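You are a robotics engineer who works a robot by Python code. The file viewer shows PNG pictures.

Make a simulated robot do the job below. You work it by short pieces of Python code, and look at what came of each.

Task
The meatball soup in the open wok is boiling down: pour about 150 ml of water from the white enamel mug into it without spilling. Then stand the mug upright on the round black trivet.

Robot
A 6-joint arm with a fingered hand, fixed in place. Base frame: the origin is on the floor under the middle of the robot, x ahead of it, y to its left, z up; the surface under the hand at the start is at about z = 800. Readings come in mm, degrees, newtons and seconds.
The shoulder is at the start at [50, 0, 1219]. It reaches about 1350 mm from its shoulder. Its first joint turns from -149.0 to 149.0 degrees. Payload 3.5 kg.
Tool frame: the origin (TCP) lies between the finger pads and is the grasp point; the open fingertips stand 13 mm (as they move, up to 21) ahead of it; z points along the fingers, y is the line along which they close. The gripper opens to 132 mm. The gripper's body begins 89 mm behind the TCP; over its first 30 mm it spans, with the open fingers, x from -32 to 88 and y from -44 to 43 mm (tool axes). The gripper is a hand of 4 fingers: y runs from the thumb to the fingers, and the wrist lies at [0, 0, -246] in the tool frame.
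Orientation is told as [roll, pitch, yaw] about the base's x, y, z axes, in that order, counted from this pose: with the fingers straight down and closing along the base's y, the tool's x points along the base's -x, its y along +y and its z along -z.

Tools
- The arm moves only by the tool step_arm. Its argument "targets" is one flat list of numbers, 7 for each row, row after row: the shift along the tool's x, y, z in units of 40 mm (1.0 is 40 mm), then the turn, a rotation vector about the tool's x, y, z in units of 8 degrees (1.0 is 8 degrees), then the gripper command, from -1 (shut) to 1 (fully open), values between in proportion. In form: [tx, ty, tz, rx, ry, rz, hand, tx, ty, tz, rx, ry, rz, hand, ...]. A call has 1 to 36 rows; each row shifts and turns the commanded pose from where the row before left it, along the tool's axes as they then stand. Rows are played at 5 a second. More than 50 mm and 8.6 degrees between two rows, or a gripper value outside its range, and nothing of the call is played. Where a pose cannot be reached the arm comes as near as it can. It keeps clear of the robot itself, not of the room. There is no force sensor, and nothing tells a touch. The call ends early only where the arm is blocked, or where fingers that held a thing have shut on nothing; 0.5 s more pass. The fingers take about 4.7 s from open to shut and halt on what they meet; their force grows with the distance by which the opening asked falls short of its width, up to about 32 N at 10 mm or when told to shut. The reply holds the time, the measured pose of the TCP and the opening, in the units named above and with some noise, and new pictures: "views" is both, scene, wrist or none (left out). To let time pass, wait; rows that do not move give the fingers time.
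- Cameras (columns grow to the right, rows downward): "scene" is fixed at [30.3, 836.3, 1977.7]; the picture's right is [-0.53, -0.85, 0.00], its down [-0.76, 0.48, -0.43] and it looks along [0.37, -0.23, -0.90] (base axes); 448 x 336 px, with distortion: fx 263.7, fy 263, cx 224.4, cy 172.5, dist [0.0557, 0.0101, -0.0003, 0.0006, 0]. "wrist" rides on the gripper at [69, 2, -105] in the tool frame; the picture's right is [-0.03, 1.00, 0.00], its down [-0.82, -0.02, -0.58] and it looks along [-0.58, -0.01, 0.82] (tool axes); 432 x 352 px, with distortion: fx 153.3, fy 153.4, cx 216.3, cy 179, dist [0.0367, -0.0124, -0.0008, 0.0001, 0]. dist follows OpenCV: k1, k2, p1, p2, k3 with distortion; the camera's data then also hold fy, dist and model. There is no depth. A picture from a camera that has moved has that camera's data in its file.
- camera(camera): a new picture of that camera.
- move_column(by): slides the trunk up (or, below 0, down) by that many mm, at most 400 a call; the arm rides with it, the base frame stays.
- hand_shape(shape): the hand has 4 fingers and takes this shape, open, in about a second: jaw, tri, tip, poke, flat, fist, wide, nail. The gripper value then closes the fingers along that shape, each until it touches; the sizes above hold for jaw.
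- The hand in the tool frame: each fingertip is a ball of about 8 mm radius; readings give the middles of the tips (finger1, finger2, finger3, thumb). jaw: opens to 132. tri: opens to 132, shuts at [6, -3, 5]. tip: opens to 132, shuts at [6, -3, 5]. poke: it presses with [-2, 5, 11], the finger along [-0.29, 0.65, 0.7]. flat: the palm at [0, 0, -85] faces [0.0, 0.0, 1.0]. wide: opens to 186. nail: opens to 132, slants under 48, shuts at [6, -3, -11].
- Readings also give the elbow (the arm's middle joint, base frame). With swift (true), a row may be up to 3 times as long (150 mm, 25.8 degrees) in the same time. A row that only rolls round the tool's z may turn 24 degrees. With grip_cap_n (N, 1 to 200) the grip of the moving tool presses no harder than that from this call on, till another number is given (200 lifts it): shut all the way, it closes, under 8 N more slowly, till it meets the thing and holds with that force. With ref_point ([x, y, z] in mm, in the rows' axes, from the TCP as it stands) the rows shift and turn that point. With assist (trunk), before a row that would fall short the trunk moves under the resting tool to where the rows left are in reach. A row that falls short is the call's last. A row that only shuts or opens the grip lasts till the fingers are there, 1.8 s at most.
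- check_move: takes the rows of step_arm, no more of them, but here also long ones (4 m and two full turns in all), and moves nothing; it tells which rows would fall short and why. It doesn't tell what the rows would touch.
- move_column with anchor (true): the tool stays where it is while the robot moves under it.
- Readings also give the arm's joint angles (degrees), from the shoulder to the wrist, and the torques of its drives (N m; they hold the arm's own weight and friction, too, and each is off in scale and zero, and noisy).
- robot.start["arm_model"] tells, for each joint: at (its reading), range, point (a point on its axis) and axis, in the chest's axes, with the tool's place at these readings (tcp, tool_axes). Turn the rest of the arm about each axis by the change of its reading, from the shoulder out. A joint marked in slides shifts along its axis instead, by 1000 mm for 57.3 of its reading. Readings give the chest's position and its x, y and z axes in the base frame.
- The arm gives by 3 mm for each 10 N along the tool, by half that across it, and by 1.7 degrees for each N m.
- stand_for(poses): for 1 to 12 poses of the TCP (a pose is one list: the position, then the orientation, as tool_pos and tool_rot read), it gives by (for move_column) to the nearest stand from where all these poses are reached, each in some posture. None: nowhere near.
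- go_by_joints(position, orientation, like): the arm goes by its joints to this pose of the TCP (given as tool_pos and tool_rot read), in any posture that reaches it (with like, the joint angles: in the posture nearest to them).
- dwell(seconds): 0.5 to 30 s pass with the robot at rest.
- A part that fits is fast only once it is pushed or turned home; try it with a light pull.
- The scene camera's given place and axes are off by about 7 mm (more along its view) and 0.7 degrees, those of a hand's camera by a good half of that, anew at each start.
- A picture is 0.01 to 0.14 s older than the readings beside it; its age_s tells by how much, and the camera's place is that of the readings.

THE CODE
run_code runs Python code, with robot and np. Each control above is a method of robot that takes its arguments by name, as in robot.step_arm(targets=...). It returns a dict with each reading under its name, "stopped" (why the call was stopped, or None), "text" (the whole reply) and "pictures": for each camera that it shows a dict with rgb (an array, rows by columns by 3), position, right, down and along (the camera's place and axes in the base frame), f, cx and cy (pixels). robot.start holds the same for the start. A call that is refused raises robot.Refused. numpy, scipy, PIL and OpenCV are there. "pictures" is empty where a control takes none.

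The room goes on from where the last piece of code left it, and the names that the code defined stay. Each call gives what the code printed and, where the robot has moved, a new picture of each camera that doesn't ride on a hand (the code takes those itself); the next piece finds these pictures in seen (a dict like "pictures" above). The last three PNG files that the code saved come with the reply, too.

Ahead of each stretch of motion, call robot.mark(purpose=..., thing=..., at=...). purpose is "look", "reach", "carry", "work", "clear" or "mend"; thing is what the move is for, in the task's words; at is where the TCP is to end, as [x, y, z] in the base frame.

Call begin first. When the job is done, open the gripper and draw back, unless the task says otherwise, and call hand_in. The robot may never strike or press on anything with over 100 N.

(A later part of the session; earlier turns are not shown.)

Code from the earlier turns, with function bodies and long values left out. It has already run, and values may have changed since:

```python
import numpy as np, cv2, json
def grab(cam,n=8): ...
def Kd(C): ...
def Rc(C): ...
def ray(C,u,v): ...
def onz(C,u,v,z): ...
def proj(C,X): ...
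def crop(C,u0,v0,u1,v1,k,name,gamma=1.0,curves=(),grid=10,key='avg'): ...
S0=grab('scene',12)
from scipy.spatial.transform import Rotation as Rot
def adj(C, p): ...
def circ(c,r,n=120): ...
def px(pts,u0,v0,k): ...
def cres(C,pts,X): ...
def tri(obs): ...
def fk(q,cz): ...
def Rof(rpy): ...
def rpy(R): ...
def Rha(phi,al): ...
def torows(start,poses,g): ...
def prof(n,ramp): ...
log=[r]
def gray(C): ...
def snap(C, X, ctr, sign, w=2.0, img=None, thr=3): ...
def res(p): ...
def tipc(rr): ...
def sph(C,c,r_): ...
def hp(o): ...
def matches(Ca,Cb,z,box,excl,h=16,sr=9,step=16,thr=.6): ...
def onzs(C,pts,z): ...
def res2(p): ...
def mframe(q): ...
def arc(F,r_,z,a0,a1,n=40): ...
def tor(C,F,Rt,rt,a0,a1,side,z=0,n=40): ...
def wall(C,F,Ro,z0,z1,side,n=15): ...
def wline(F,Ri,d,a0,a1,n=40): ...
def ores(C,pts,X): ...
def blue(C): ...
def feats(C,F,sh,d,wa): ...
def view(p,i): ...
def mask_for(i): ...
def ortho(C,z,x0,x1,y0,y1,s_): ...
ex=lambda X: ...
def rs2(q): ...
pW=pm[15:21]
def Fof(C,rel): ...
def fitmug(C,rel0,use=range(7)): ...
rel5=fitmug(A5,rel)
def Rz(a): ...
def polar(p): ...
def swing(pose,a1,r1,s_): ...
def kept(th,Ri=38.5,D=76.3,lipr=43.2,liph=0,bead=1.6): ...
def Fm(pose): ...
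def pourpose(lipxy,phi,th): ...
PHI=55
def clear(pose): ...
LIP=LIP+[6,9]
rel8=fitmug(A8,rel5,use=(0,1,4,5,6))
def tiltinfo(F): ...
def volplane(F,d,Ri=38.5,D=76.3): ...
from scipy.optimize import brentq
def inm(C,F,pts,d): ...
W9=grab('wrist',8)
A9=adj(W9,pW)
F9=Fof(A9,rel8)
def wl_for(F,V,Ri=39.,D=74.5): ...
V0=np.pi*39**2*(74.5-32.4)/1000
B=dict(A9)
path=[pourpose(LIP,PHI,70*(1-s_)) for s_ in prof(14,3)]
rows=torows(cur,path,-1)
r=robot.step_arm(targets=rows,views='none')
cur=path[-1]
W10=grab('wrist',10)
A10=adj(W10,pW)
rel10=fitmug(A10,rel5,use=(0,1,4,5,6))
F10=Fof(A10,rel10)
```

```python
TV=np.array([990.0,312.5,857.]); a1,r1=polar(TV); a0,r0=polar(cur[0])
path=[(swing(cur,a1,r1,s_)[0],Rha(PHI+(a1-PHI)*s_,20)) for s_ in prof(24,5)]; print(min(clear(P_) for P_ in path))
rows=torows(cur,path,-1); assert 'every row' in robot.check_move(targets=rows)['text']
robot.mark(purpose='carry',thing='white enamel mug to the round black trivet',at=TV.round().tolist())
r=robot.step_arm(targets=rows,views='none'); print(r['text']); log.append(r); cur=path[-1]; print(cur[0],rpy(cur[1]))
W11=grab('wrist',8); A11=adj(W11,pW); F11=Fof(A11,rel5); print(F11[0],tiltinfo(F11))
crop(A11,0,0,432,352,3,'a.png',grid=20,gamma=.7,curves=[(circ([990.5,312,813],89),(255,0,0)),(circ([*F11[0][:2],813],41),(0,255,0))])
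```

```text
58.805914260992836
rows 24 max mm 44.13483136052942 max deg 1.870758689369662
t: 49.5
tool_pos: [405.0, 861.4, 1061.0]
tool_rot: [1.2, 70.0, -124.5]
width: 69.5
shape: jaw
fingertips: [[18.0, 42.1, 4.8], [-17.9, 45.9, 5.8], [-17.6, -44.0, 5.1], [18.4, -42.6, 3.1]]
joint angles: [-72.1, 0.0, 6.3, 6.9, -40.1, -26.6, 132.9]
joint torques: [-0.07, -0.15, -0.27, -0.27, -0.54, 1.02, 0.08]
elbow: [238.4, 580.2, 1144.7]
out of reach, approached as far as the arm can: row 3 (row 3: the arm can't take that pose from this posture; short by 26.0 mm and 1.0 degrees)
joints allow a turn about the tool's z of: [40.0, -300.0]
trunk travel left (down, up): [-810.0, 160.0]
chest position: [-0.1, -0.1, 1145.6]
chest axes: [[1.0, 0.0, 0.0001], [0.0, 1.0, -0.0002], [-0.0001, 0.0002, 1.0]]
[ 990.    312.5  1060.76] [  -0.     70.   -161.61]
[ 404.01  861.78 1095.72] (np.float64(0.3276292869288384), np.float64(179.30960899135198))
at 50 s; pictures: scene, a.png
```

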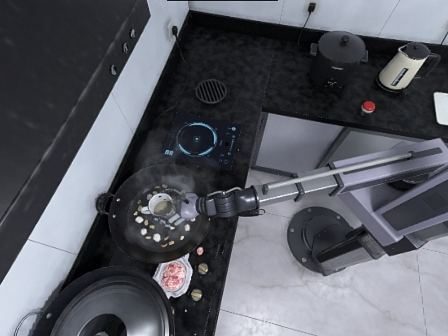

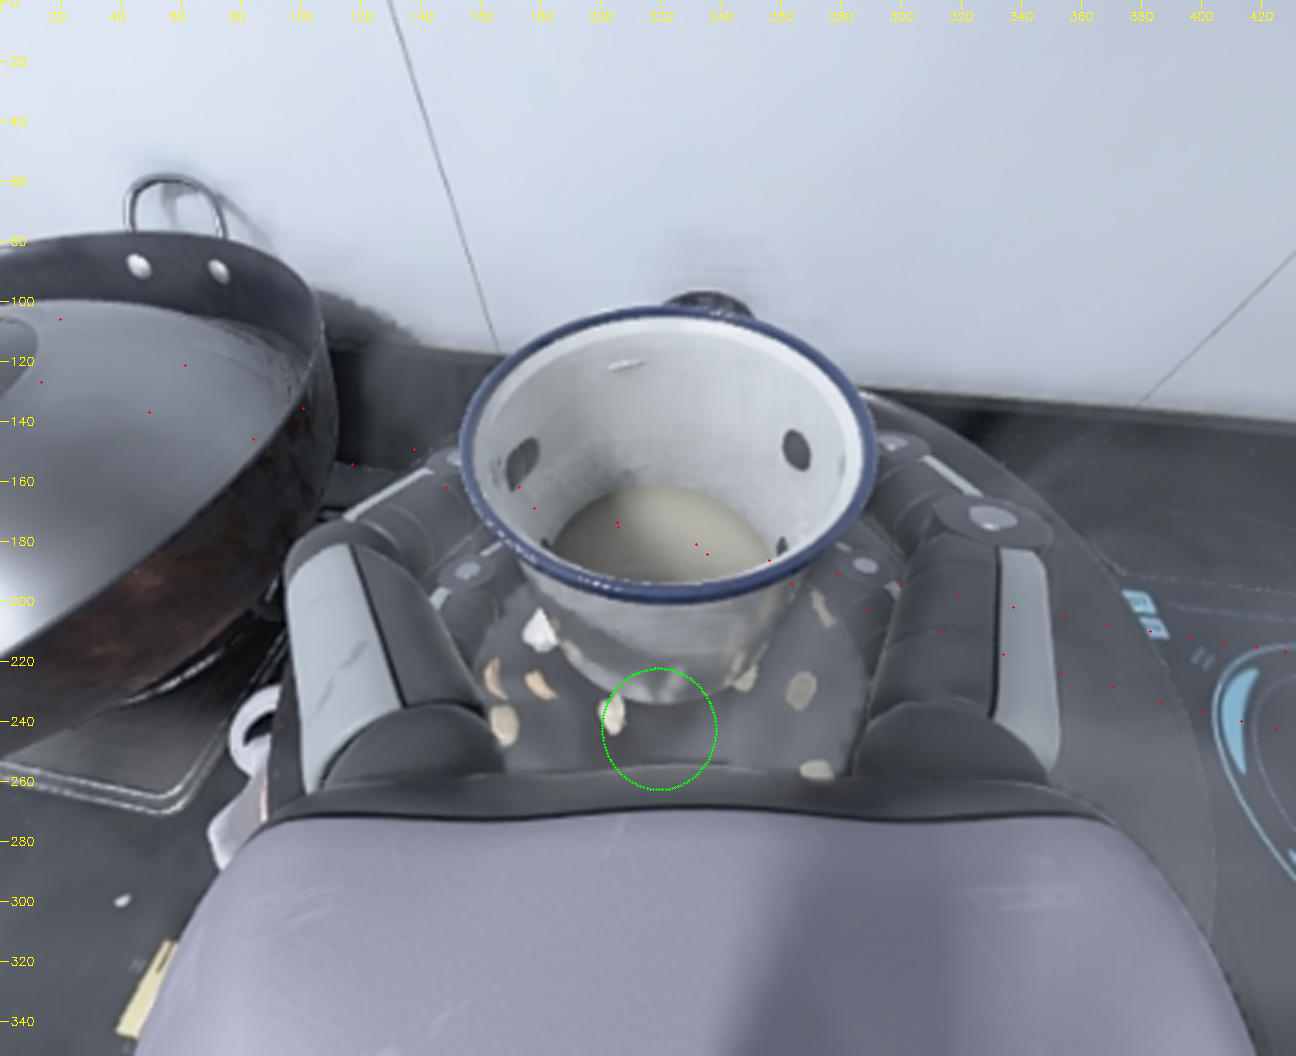

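```python
cur=path[1]; print(cur[0],rpy(cur[1]))
for dz in np.arange(-5,5.1,.5):
    rw=np.r_[cur[1].T@np.array([20,-8,dz])/40,0,0,0,-1].tolist(); print(dz,robot.check_move(targets=rw)['text'].split('\n')[0][:130])
print(robot.check_move(targets=[0,0,0,0,0,0,-1])['text']); print(cur[0]+np.array(r['fingertips'])@cur[1].T)
```

```text
[ 401.78  861.99 1060.76] [   0.     70.   -125.69]
-5.0 every row is in reach
-4.5 every row is in reach
-4.0 every row is in reach
-3.5 every row is in reach
-3.0 every row is in reach
-2.5 every row is in reach
-2.0 every row is in reach
-1.5 every row is in reach
-1.0 every row is in reach
-0.5 every row is in reach
0.0 every row is in reach
0.5 every row is in reach
1.0 every row is in reach
1.5 every row is in reach
2.0 every row is in reach
2.5 every row is in reach
3.0 would fall short: row 1 (row 1: the arm can't take that pose from this posture; short by 10.0 mm and 0.0 degrees; no clear posture
3.5 would fall short: row 1 (row 1: the arm can't take that pose from this posture; short by 11.0 mm and 0.0 degrees; no clear posture
4.0 would fall short: row 1 (row 1: the arm can't take that pose from this posture; short by 11.0 mm and 0.0 degrees; no clear posture
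4.5 would fall short: row 1 (row 1: the arm can't take that pose from this posture; short by 12.0 mm and 0.0 degrees; no clear posture
5.0 would fall short: row 1 (row 1: the arm can't take that pose from this posture; short by 12.0 mm and 0.0 degrees; no clear posture
every row is in reach
fingertips at the last pose, as now bent (base frame): [[444.0, 846.0, 1078.0], [439.0, 834.0, 1045.0], [367.0, 886.0, 1044.0], [375.0, 894.0, 1078.0]]
[[ 442.2   846.1  1076.03]
 [ 438.67  834.67 1041.96]
 [ 365.33  886.67 1042.48]
 [ 372.55  894.32 1076.99]]
at 50 s; pictures: scene
```

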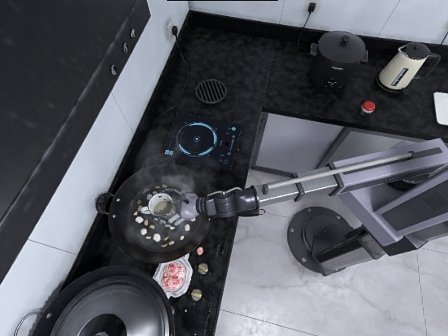

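```python
KEY='fingertips at the last pose, as now bent (base frame)'
def cmdpose(rr,g=-1):
    rng=np.random.default_rng(0); ftt=np.array(rr['fingertips']); A=[];Bq=[]
    for i in range(10):
        d=rng.uniform(-20,20,3); A.append(ftt+d*40); Bq.append(robot.check_move(targets=[*d,0,0,0,g])[KEY])
    A=np.vstack(A);Bq=np.vstack(Bq); R=Rot.align_vectors(Bq-Bq.mean(0),A-A.mean(0))[0].as_matrix(); p=Bq.mean(0)-R@A.mean(0)
    print('cmd',p,rpy(R),'wrist z',(p-246.3*R[:,2])[2],'res',(Bq-p-A@R.T).std()); return p,R
cur=cmdpose(r)
ok=[dz for dz in np.arange(-9,6,.5) if 'every' in robot.check_move(targets=np.r_[cur[1].T@np.array([20,-8,dz])/40,0,0,0,-1].tolist())['text']]; print(min(ok),max(ok))
```

```text
cmd [ 403.32  861.4  1062.76] [   0.74   70.01 -125.12] wrist z 1146.961549901966 res 0.5637039369003143
-4.5 3.0
at 50 s; pictures: scene
```

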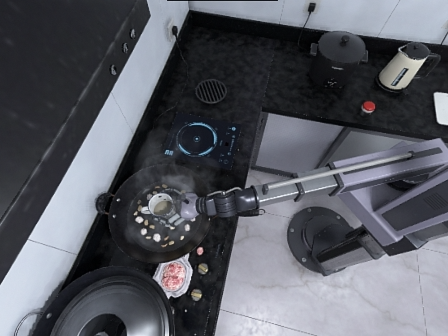

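```python
Wz=1145.9; ph=np.degrees(np.arctan2(cur[1][1,2],cur[1][0,2])); zt=Wz-246.3*np.sin(np.radians(20))
path=[(np.r_[swing(cur,a1,r1,s_)[0][:2],zt],Rha(ph+(a1-ph)*s_,20)) for s_ in prof(24,5)]
rows=torows(cur,path,-1); c=robot.check_move(targets=rows); print(c['text']); assert 'every row' in c['text']
robot.mark(purpose='carry',thing='white enamel mug to the round black trivet',at=TV.round().tolist())
r=robot.step_arm(targets=rows,views='none'); print(r['text']); log.append(r); print(path[-1][0],rpy(path[-1][1])); cur=cmdpose(r)
W11=grab('wrist',8); A11=adj(W11,pW); F11=Fof(A11,rel5); print(F11[0],tiltinfo(F11))
crop(A11,0,0,432,352,3,'a.png',grid=20,gamma=.7,curves=[(circ([990.5,312,813],89),(255,0,0)),(circ([*F11[0][:2],813],41),(0,255,0))])
```

```text
rows 24 max mm 43.22570983971195 max deg 1.8239827553776256
would fall short: row 16 (row 16: the arm can't take that pose from this posture; short by 21.0 mm and 1.0 degrees; another posture of the arm reaches the last pose; with assist the robot looks for a place from which the rows are in reach)
fingertips at the last pose, as now bent (base frame): [[1014.0, 276.0, 1077.0], [1003.0, 270.0, 1044.0], [975.0, 354.0, 1044.0], [987.0, 356.0, 1078.0]]
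Traceback (most recent call last):
  File "code29", line 4, in <module>
    rows=torows(cur,path,-1); c=robot.check_move(targets=rows); print(c['text']); assert 'every row' in c['text']
                                                                                         ^^^^^^^^^^^^^^^^^^^^^^^^
AssertionError
at 50 s; pictures: scene
```

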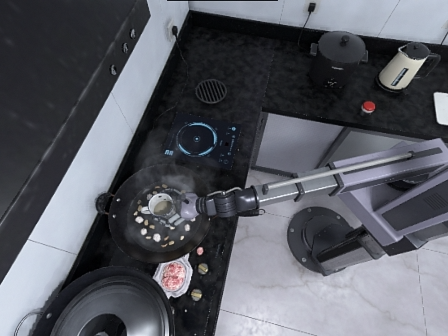

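```python
import io,contextlib
def quiet(f_,*a):
    with contextlib.redirect_stdout(io.StringIO()): return f_(*a)
def carry(n,dz): return [(np.r_[swing(cur,a1,r1,s_)[0][:2],zt+dz],Rha(ph+(a1-ph)*s_,20)) for s_ in prof(n,5)]
for n in (22,24,24,26,28,30,33,36):
    out=[]
    for dz in (-3,-2,-1.5,-1,-.5,0,.5,1,1.5,2,3):
        c=robot.check_move(targets=quiet(torows,cur,carry(n,dz),-1)); out.append(c.get('would fall short','ok').split(' (')[0][:16])
    print(n,out)
```

```text
22 ['row 5, 14', 'ok', 'ok', 'row 16', 'row 16', 'row 16', 'row 14', 'row 14', 'row 14', 'row 14', 'row 13']
24 ['row 5, 14', 'ok', 'ok', 'ok', 'row 16', 'row 16', 'row 16', 'row 14', 'row 14', 'row 14', 'row 13']
24 ['row 5, 14', 'ok', 'ok', 'ok', 'row 16', 'row 16', 'row 16', 'row 14', 'row 14', 'row 14', 'row 13']
26 ['row 5, 16', 'ok', 'ok', 'ok', 'ok', 'row 16', 'row 16', 'row 16', 'row 14', 'row 14', 'row 13']
28 ['row 5, 16', 'ok', 'ok', 'ok', 'ok', 'ok', 'row 16', 'row 16', 'row 14', 'row 14', 'row 13']
30 ['row 5, 16', 'ok', 'ok', 'ok', 'ok', 'ok', 'row 16', 'row 16', 'row 14', 'row 14', 'row 13']
33 ['row 5, 16', 'ok', 'ok', 'ok', 'ok', 'ok', 'ok', 'row 16', 'row 16', 'row 14', 'row 13']
36 ['row 5', 'ok', 'ok', 'ok', 'ok', 'ok', 'ok', 'row 16', 'row 16', 'row 14', 'row 13']
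at 50 s; pictures: scene
```

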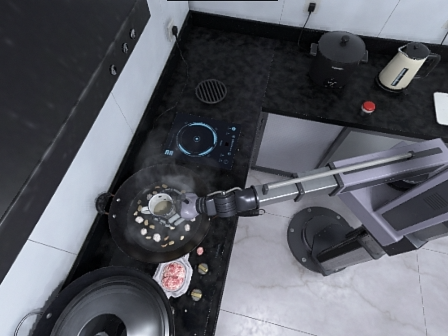

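```python
path=carry(29,-1.0); rows=torows(cur,path,-1); assert 'every row' in robot.check_move(targets=rows)['text']
robot.mark(purpose='carry',thing='white enamel mug to the round black trivet',at=TV.round().tolist())
r=robot.step_arm(targets=rows,views='none'); print(r['text']); log.append(r); print(path[-1][0],rpy(path[-1][1])); cur=cmdpose(r)
W11=grab('wrist',8); A11=adj(W11,pW); F11=Fof(A11,rel5); print(F11[0],tiltinfo(F11))
crop(A11,0,0,432,352,3,'a.png',grid=20,gamma=.7,curves=[(circ([990.5,312,813],89),(255,0,0)),(circ([*F11[0][:2],813],41),(0,255,0))])
```

```text
rows 29 max mm 34.50135428447026 max deg 1.4528021397398747
t: 55.8
tool_pos: [990.8, 311.3, 1060.3]
tool_rot: [-0.6, 70.0, -162.1]
width: 69.5
shape: jaw
fingertips: [[18.0, 42.1, 4.8], [-17.9, 45.9, 5.8], [-17.6, -44.0, 5.1], [18.4, -42.6, 3.1]]
joint angles: [-18.3, 0.0, 7.8, 8.2, 0.5, -19.9, 89.6]
joint torques: [-0.31, -0.14, -0.13, -0.27, -0.05, 1.56, 0.08]
elbow: [679.5, 202.9, 1147.2]
joints allow a turn about the tool's z of: [80.0, -260.0]
trunk travel left (down, up): [-810.0, 160.0]
chest position: [0.2, -0.3, 1145.6]
chest axes: [[1.0, 0.0, -0.0002], [0.0, 1.0, -0.0001], [0.0002, 0.0001, 1.0]]
[ 990.    312.5  1060.66] [   0.     70.   -161.61]
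cmd [ 989.37  312.3  1060.59] [  -0.09   70.   -161.8 ] wrist z 1144.8298697275375 res 0.5534437443878845
[ 991.91  311.08 1095.48] (np.float64(0.6146294970930238), np.float64(-127.22015595646852))
at 56 s; pictures: scene, a.png
```

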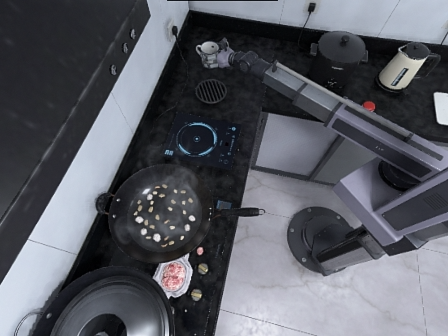

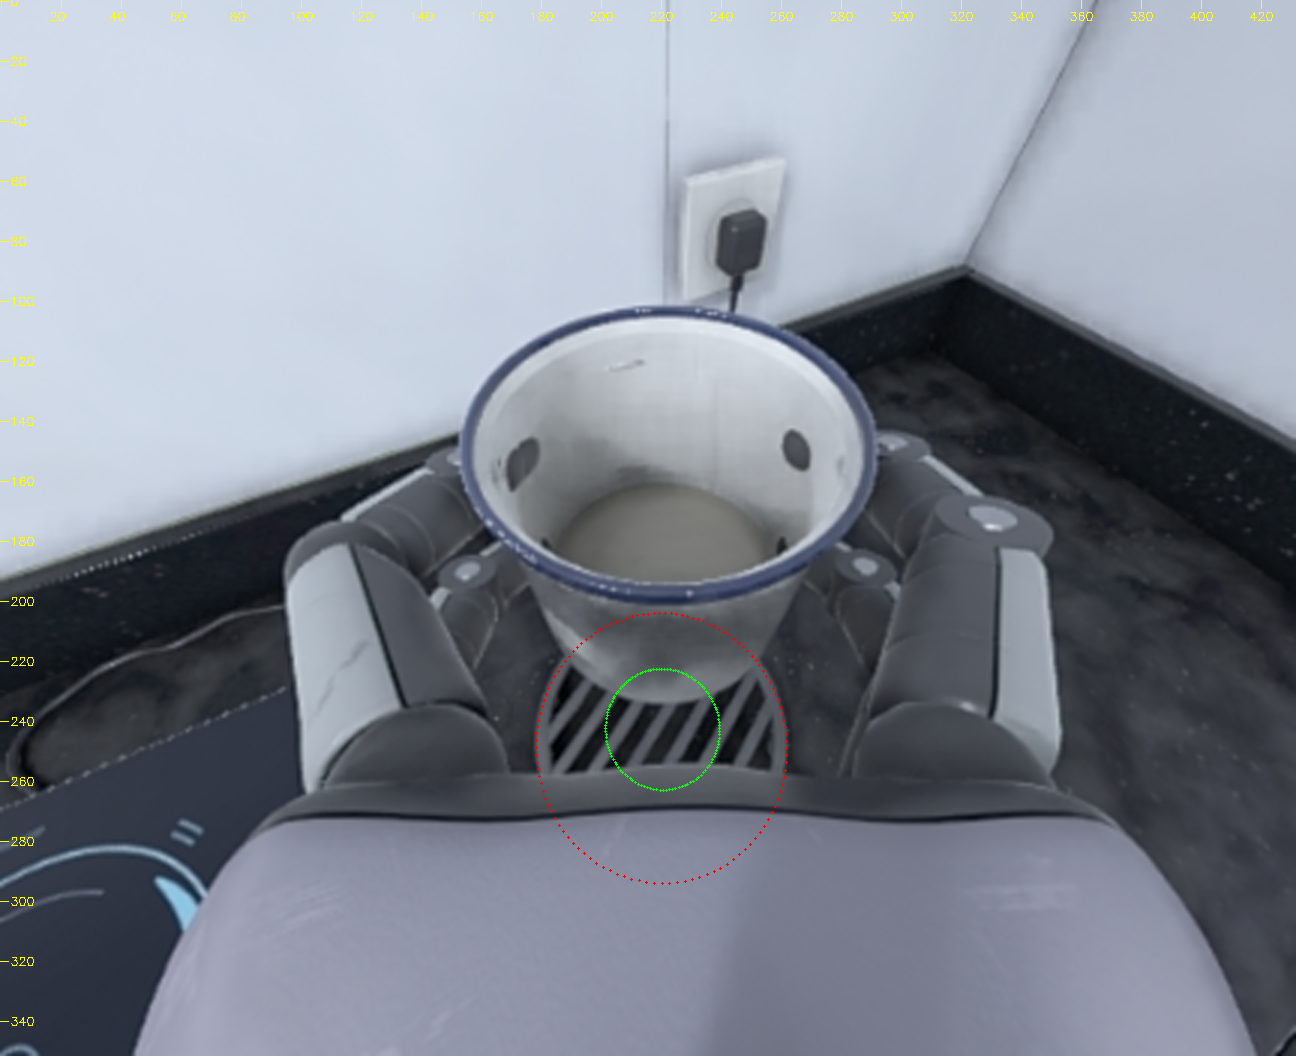

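```python
r=robot.move_column(by=-197); log.append(r); print(r['tool_pos'],r['tool_rot'],r['joint torques'],r['stopped'])
if r['joint torques'][5]>1.3 and not r['stopped']:
    r=robot.move_column(by=-6.5); log.append(r); print(r['text'])
W12=grab('wrist',8); A12=adj(W12,pW); rel12=fitmug(A12,rel5); F12=Fof(A12,rel12); print(F12[0],tiltinfo(F12))
crop(A12,0,0,432,352,3,'a.png',grid=20,gamma=.7,curves=[(circ([990.5,312,813],89),(255,0,0))])
```

```text
[991.0, 311.8, 865.5] [-0.6, 70.0, -162.1] [0.07, -0.13, -0.06, -0.16, 0.02, 1.42, 0.05] None
t: 59.1
tool_pos: [990.2, 312.1, 857.0]
tool_rot: [-0.4, 70.1, -162.0]
width: 69.5
shape: jaw
fingertips: [[18.0, 42.1, 4.8], [-17.9, 45.9, 5.8], [-17.6, -44.0, 5.1], [18.4, -42.6, 3.1]]
joint angles: [-18.3, 0.0, 7.8, 8.2, 0.4, -20.0, 89.7]
joint torques: [-0.09, -0.13, -0.44, -0.61, -0.04, 1.02, 0.11]
elbow: [677.6, 207.3, 944.2]
trunk travel left (down, up): [-606.0, 364.0]
chest position: [0.6, -0.7, 941.3]
chest axes: [[1.0, 0.0, 0.0001], [0.0, 1.0, 0.0], [-0.0001, 0.0, 1.0]]
mug shift in hand [0.01 0.   0.04 0.05 0.18]
[989.29 310.26 891.11] (np.float64(0.46906378007899185), np.float64(-94.15033848520537))
at 59 s; pictures: scene, a.png
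```

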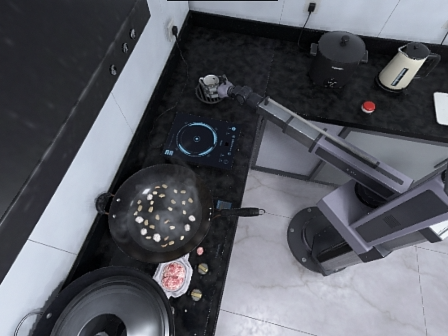

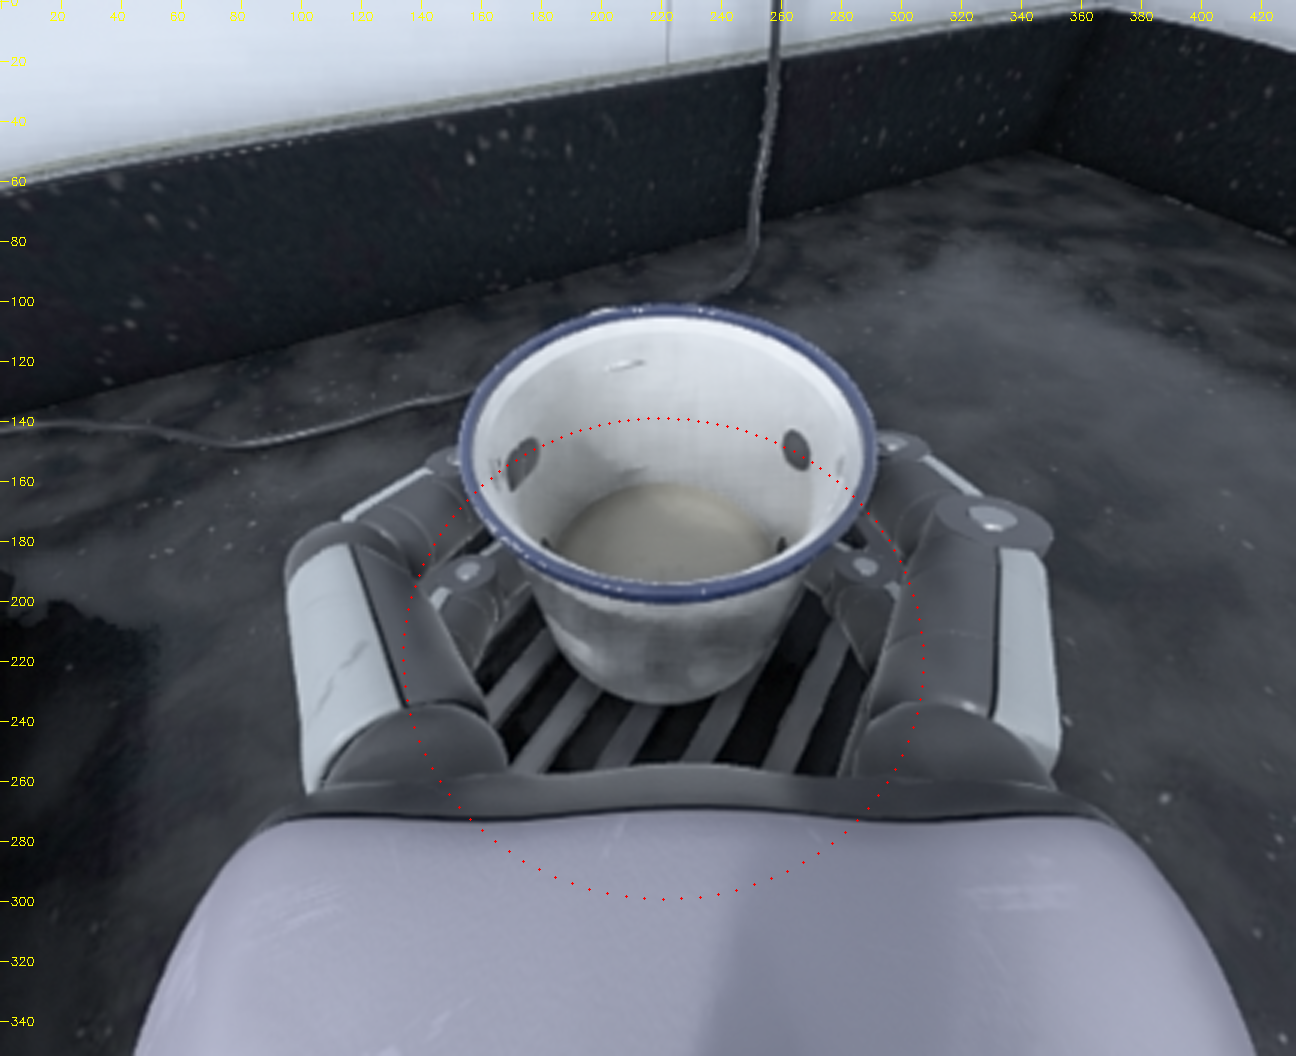

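```python
cur=cmdpose(r); back=-100*np.array([np.cos(np.radians(a1)),np.sin(np.radians(a1)),0])
robot.mark(purpose='clear',thing='white enamel mug',at=(cur[0]+back+[0,0,110]).round().tolist())
r=robot.step_arm(targets=[0,0,0,0,0,0,1],views='none'); print(r['text'])
if r['width']>100:
    path=[(cur[0]+back*s_,cur[1]) for s_ in prof(6,2)]; rows=torows(cur,path,1); c=robot.check_move(targets=rows)['text']; print(c)
    if 'every row' in c:
        r=robot.step_arm(targets=rows,views='none'); print(r['text'])
        W13=grab('wrist',6)
        r=robot.move_column(by=110); print(r['text'])
W14=grab('wrist',8); A14=adj(W14,pW); S14=grab('scene',10)
crop(A14,0,0,432,352,3,'a.png',grid=20,gamma=.7,curves=[(circ([990.5,312,813],89),(255,0,0)),(circ([990,311.5,892],43.2,50),(0,255,0))])
crop(S14,70,50,310,320,4,'b.png',gamma=.6,grid=0); crop(S0,70,50,310,320,4,'c.png',gamma=.6,grid=0)
```

```text
cmd [991.07 311.35 857.9 ] [  -0.08   70.06 -161.79] wrist z 941.9085172060982 res 0.5311200443747448
t: 60.9
tool_pos: [991.6, 311.7, 857.7]
tool_rot: [-0.6, 70.0, -162.1]
width: 130.8
shape: jaw
fingertips: [[17.7, 73.5, 5.5], [-18.1, 74.3, 5.7], [-18.2, -74.0, 5.0], [18.5, -74.1, 5.5]]
joint angles: [-18.3, 0.0, 7.8, 8.3, 0.6, -20.0, 89.6]
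joint torques: [-0.02, -0.13, 0.34, 0.3, 0.03, 1.1, 0.04]
elbow: [675.1, 206.0, 942.0]
joints allow a turn about the tool's z of: [80.0, -260.0]
trunk travel left (down, up): [-606.0, 364.0]
chest position: [0.7, -0.7, 941.6]
chest axes: [[1.0, 0.0, 0.0], [0.0, 1.0, 0.0], [0.0, 0.0, 1.0]]
rows 6 max mm 23.532136715028766 max deg 0.0
every row is in reach
fingertips at the last pose, as now bent (base frame): [[930.0, 213.0, 873.0], [918.0, 209.0, 839.0], [872.0, 350.0, 840.0], [884.0, 354.0, 873.0]]
t: 62.4
tool_pos: [895.3, 280.8, 857.2]
tool_rot: [-0.6, 70.0, -162.1]
width: 131.2
shape: jaw
fingertips: [[17.7, 73.5, 5.5], [-18.1, 74.3, 5.7], [-18.2, -74.0, 5.0], [18.5, -74.1, 5.5]]
joint angles: [-18.3, 0.0, 4.9, 5.4, 0.3, -20.0, 89.9]
joint torques: [0.46, -0.14, 0.86, 0.8, 0.1, 1.09, 0.0]
elbow: [582.2, 178.1, 942.6]
joints allow a turn about the tool's z of: [80.0, -260.0]
trunk travel left (down, up): [-606.0, 364.0]
chest position: [0.7, -0.7, 941.6]
chest axes: [[1.0, 0.0, 0.0], [0.0, 1.0, 0.0], [0.0, 0.0, 1.0]]
t: 64.2
tool_pos: [896.3, 280.7, 966.7]
tool_rot: [-0.5, 69.9, -162.1]
width: 131.2
shape: jaw
fingertips: [[17.7, 73.5, 5.5], [-18.1, 74.3, 5.7], [-18.2, -74.0, 5.0], [18.5, -74.1, 5.5]]
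joint angles: [-18.4, 0.0, 4.9, 5.4, 0.2, -20.1, 90.0]
joint torques: [-0.14, -0.13, -0.13, -0.27, 0.01, 1.2, 0.03]
elbow: [582.7, 173.2, 1053.7]
trunk travel left (down, up): [-716.0, 254.0]
chest position: [-1.0, 0.2, 1051.3]
chest axes: [[1.0, 0.0, -0.0001], [0.0, 1.0, 0.0], [0.0001, 0.0, 1.0]]
at 64 s; pictures: scene, a.png, b.png, c.png
```

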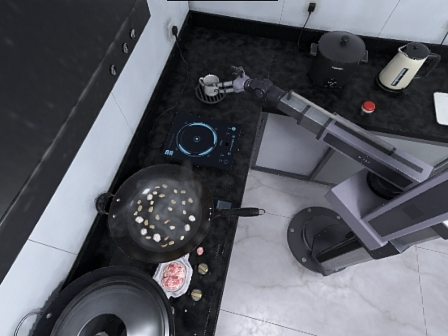

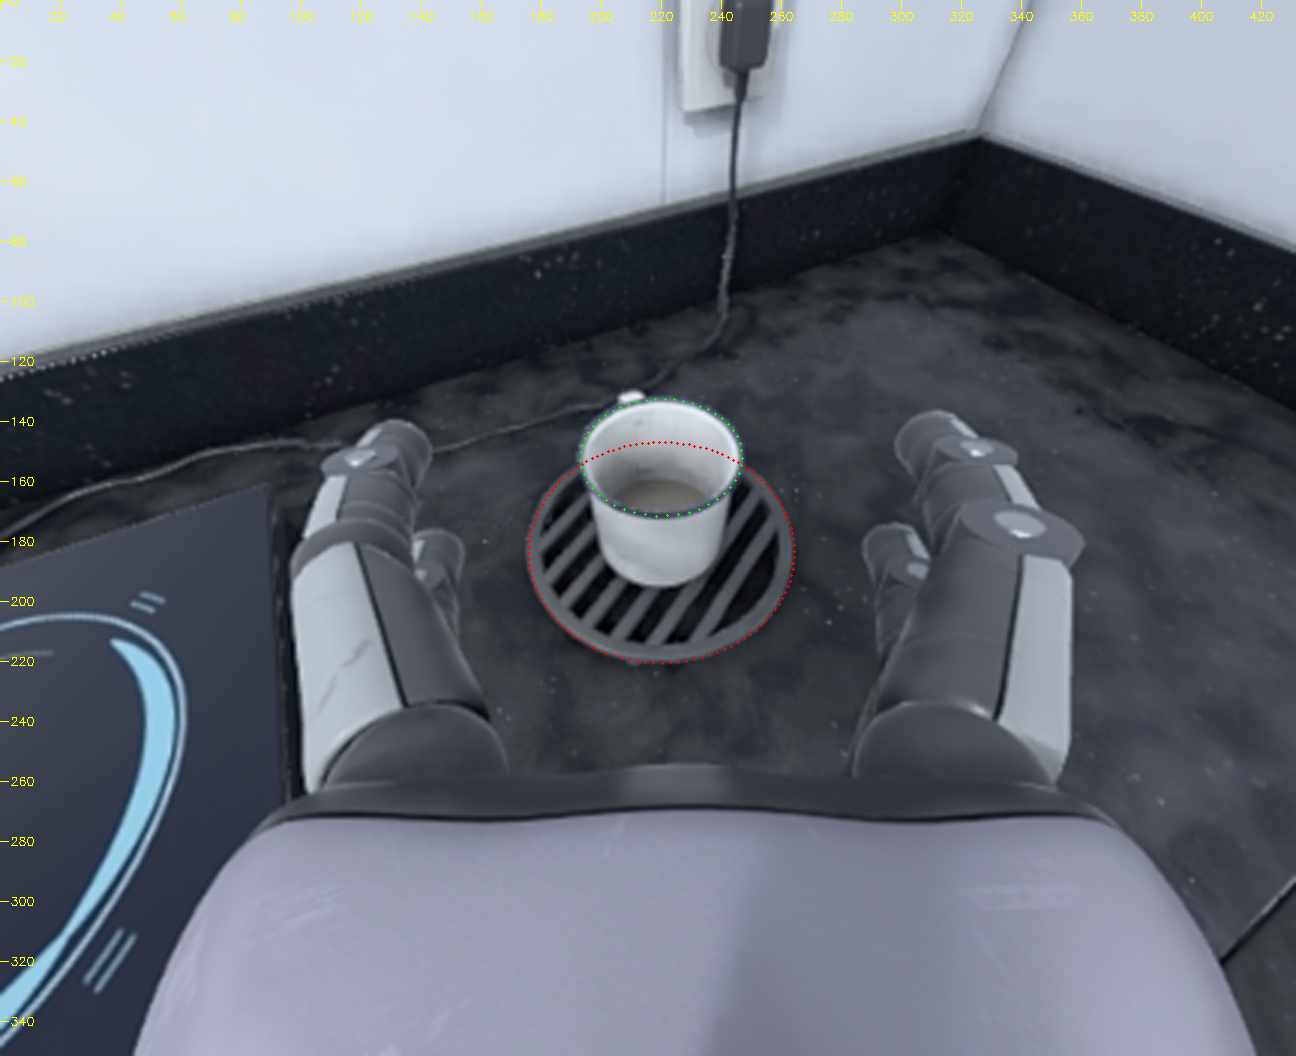

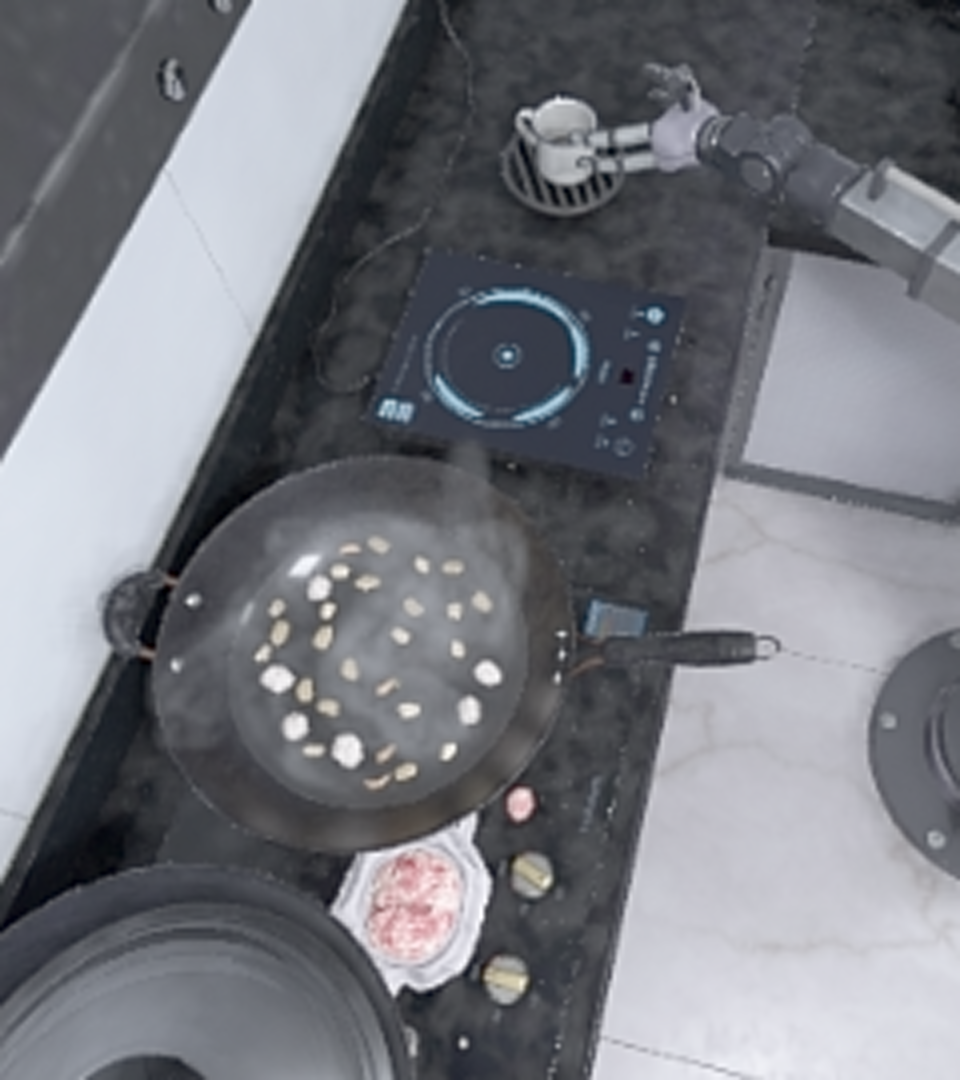

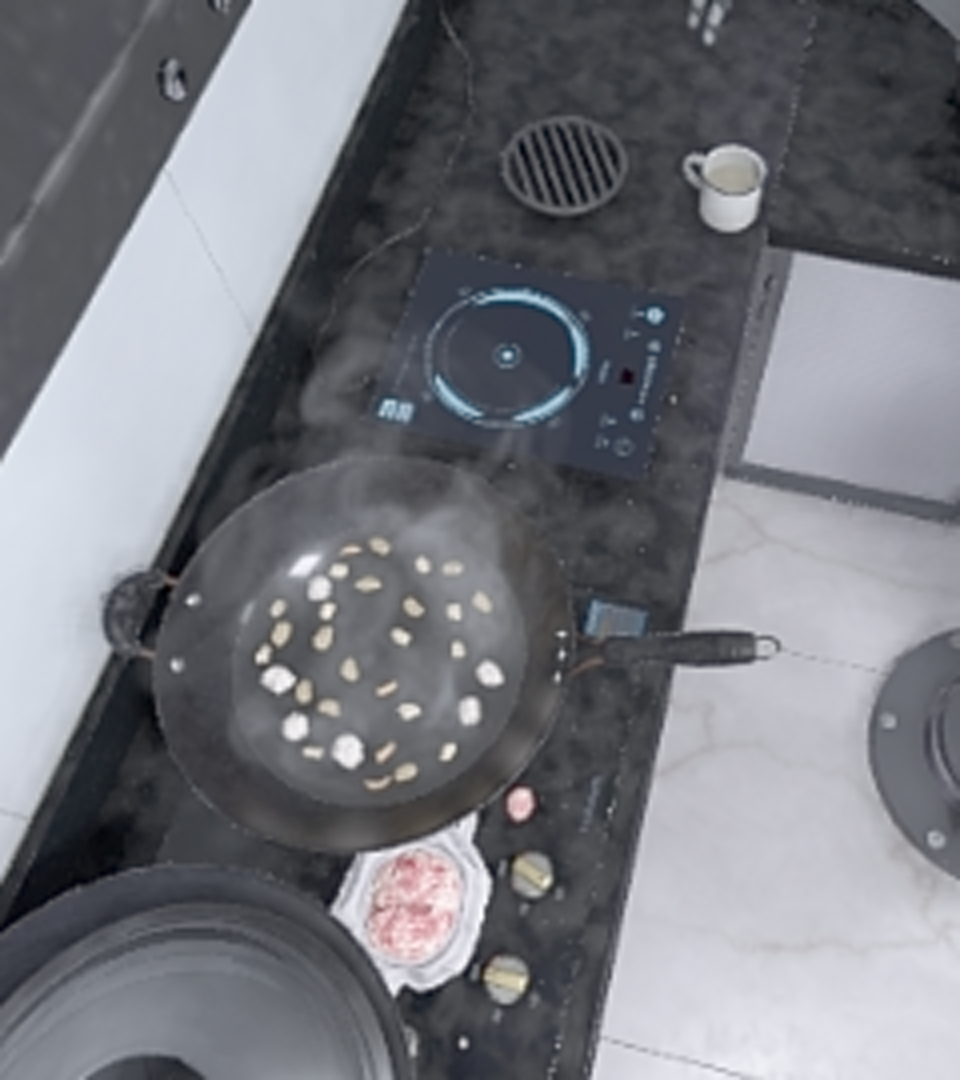

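Request:
hand_in()

```text
Handed in.
```

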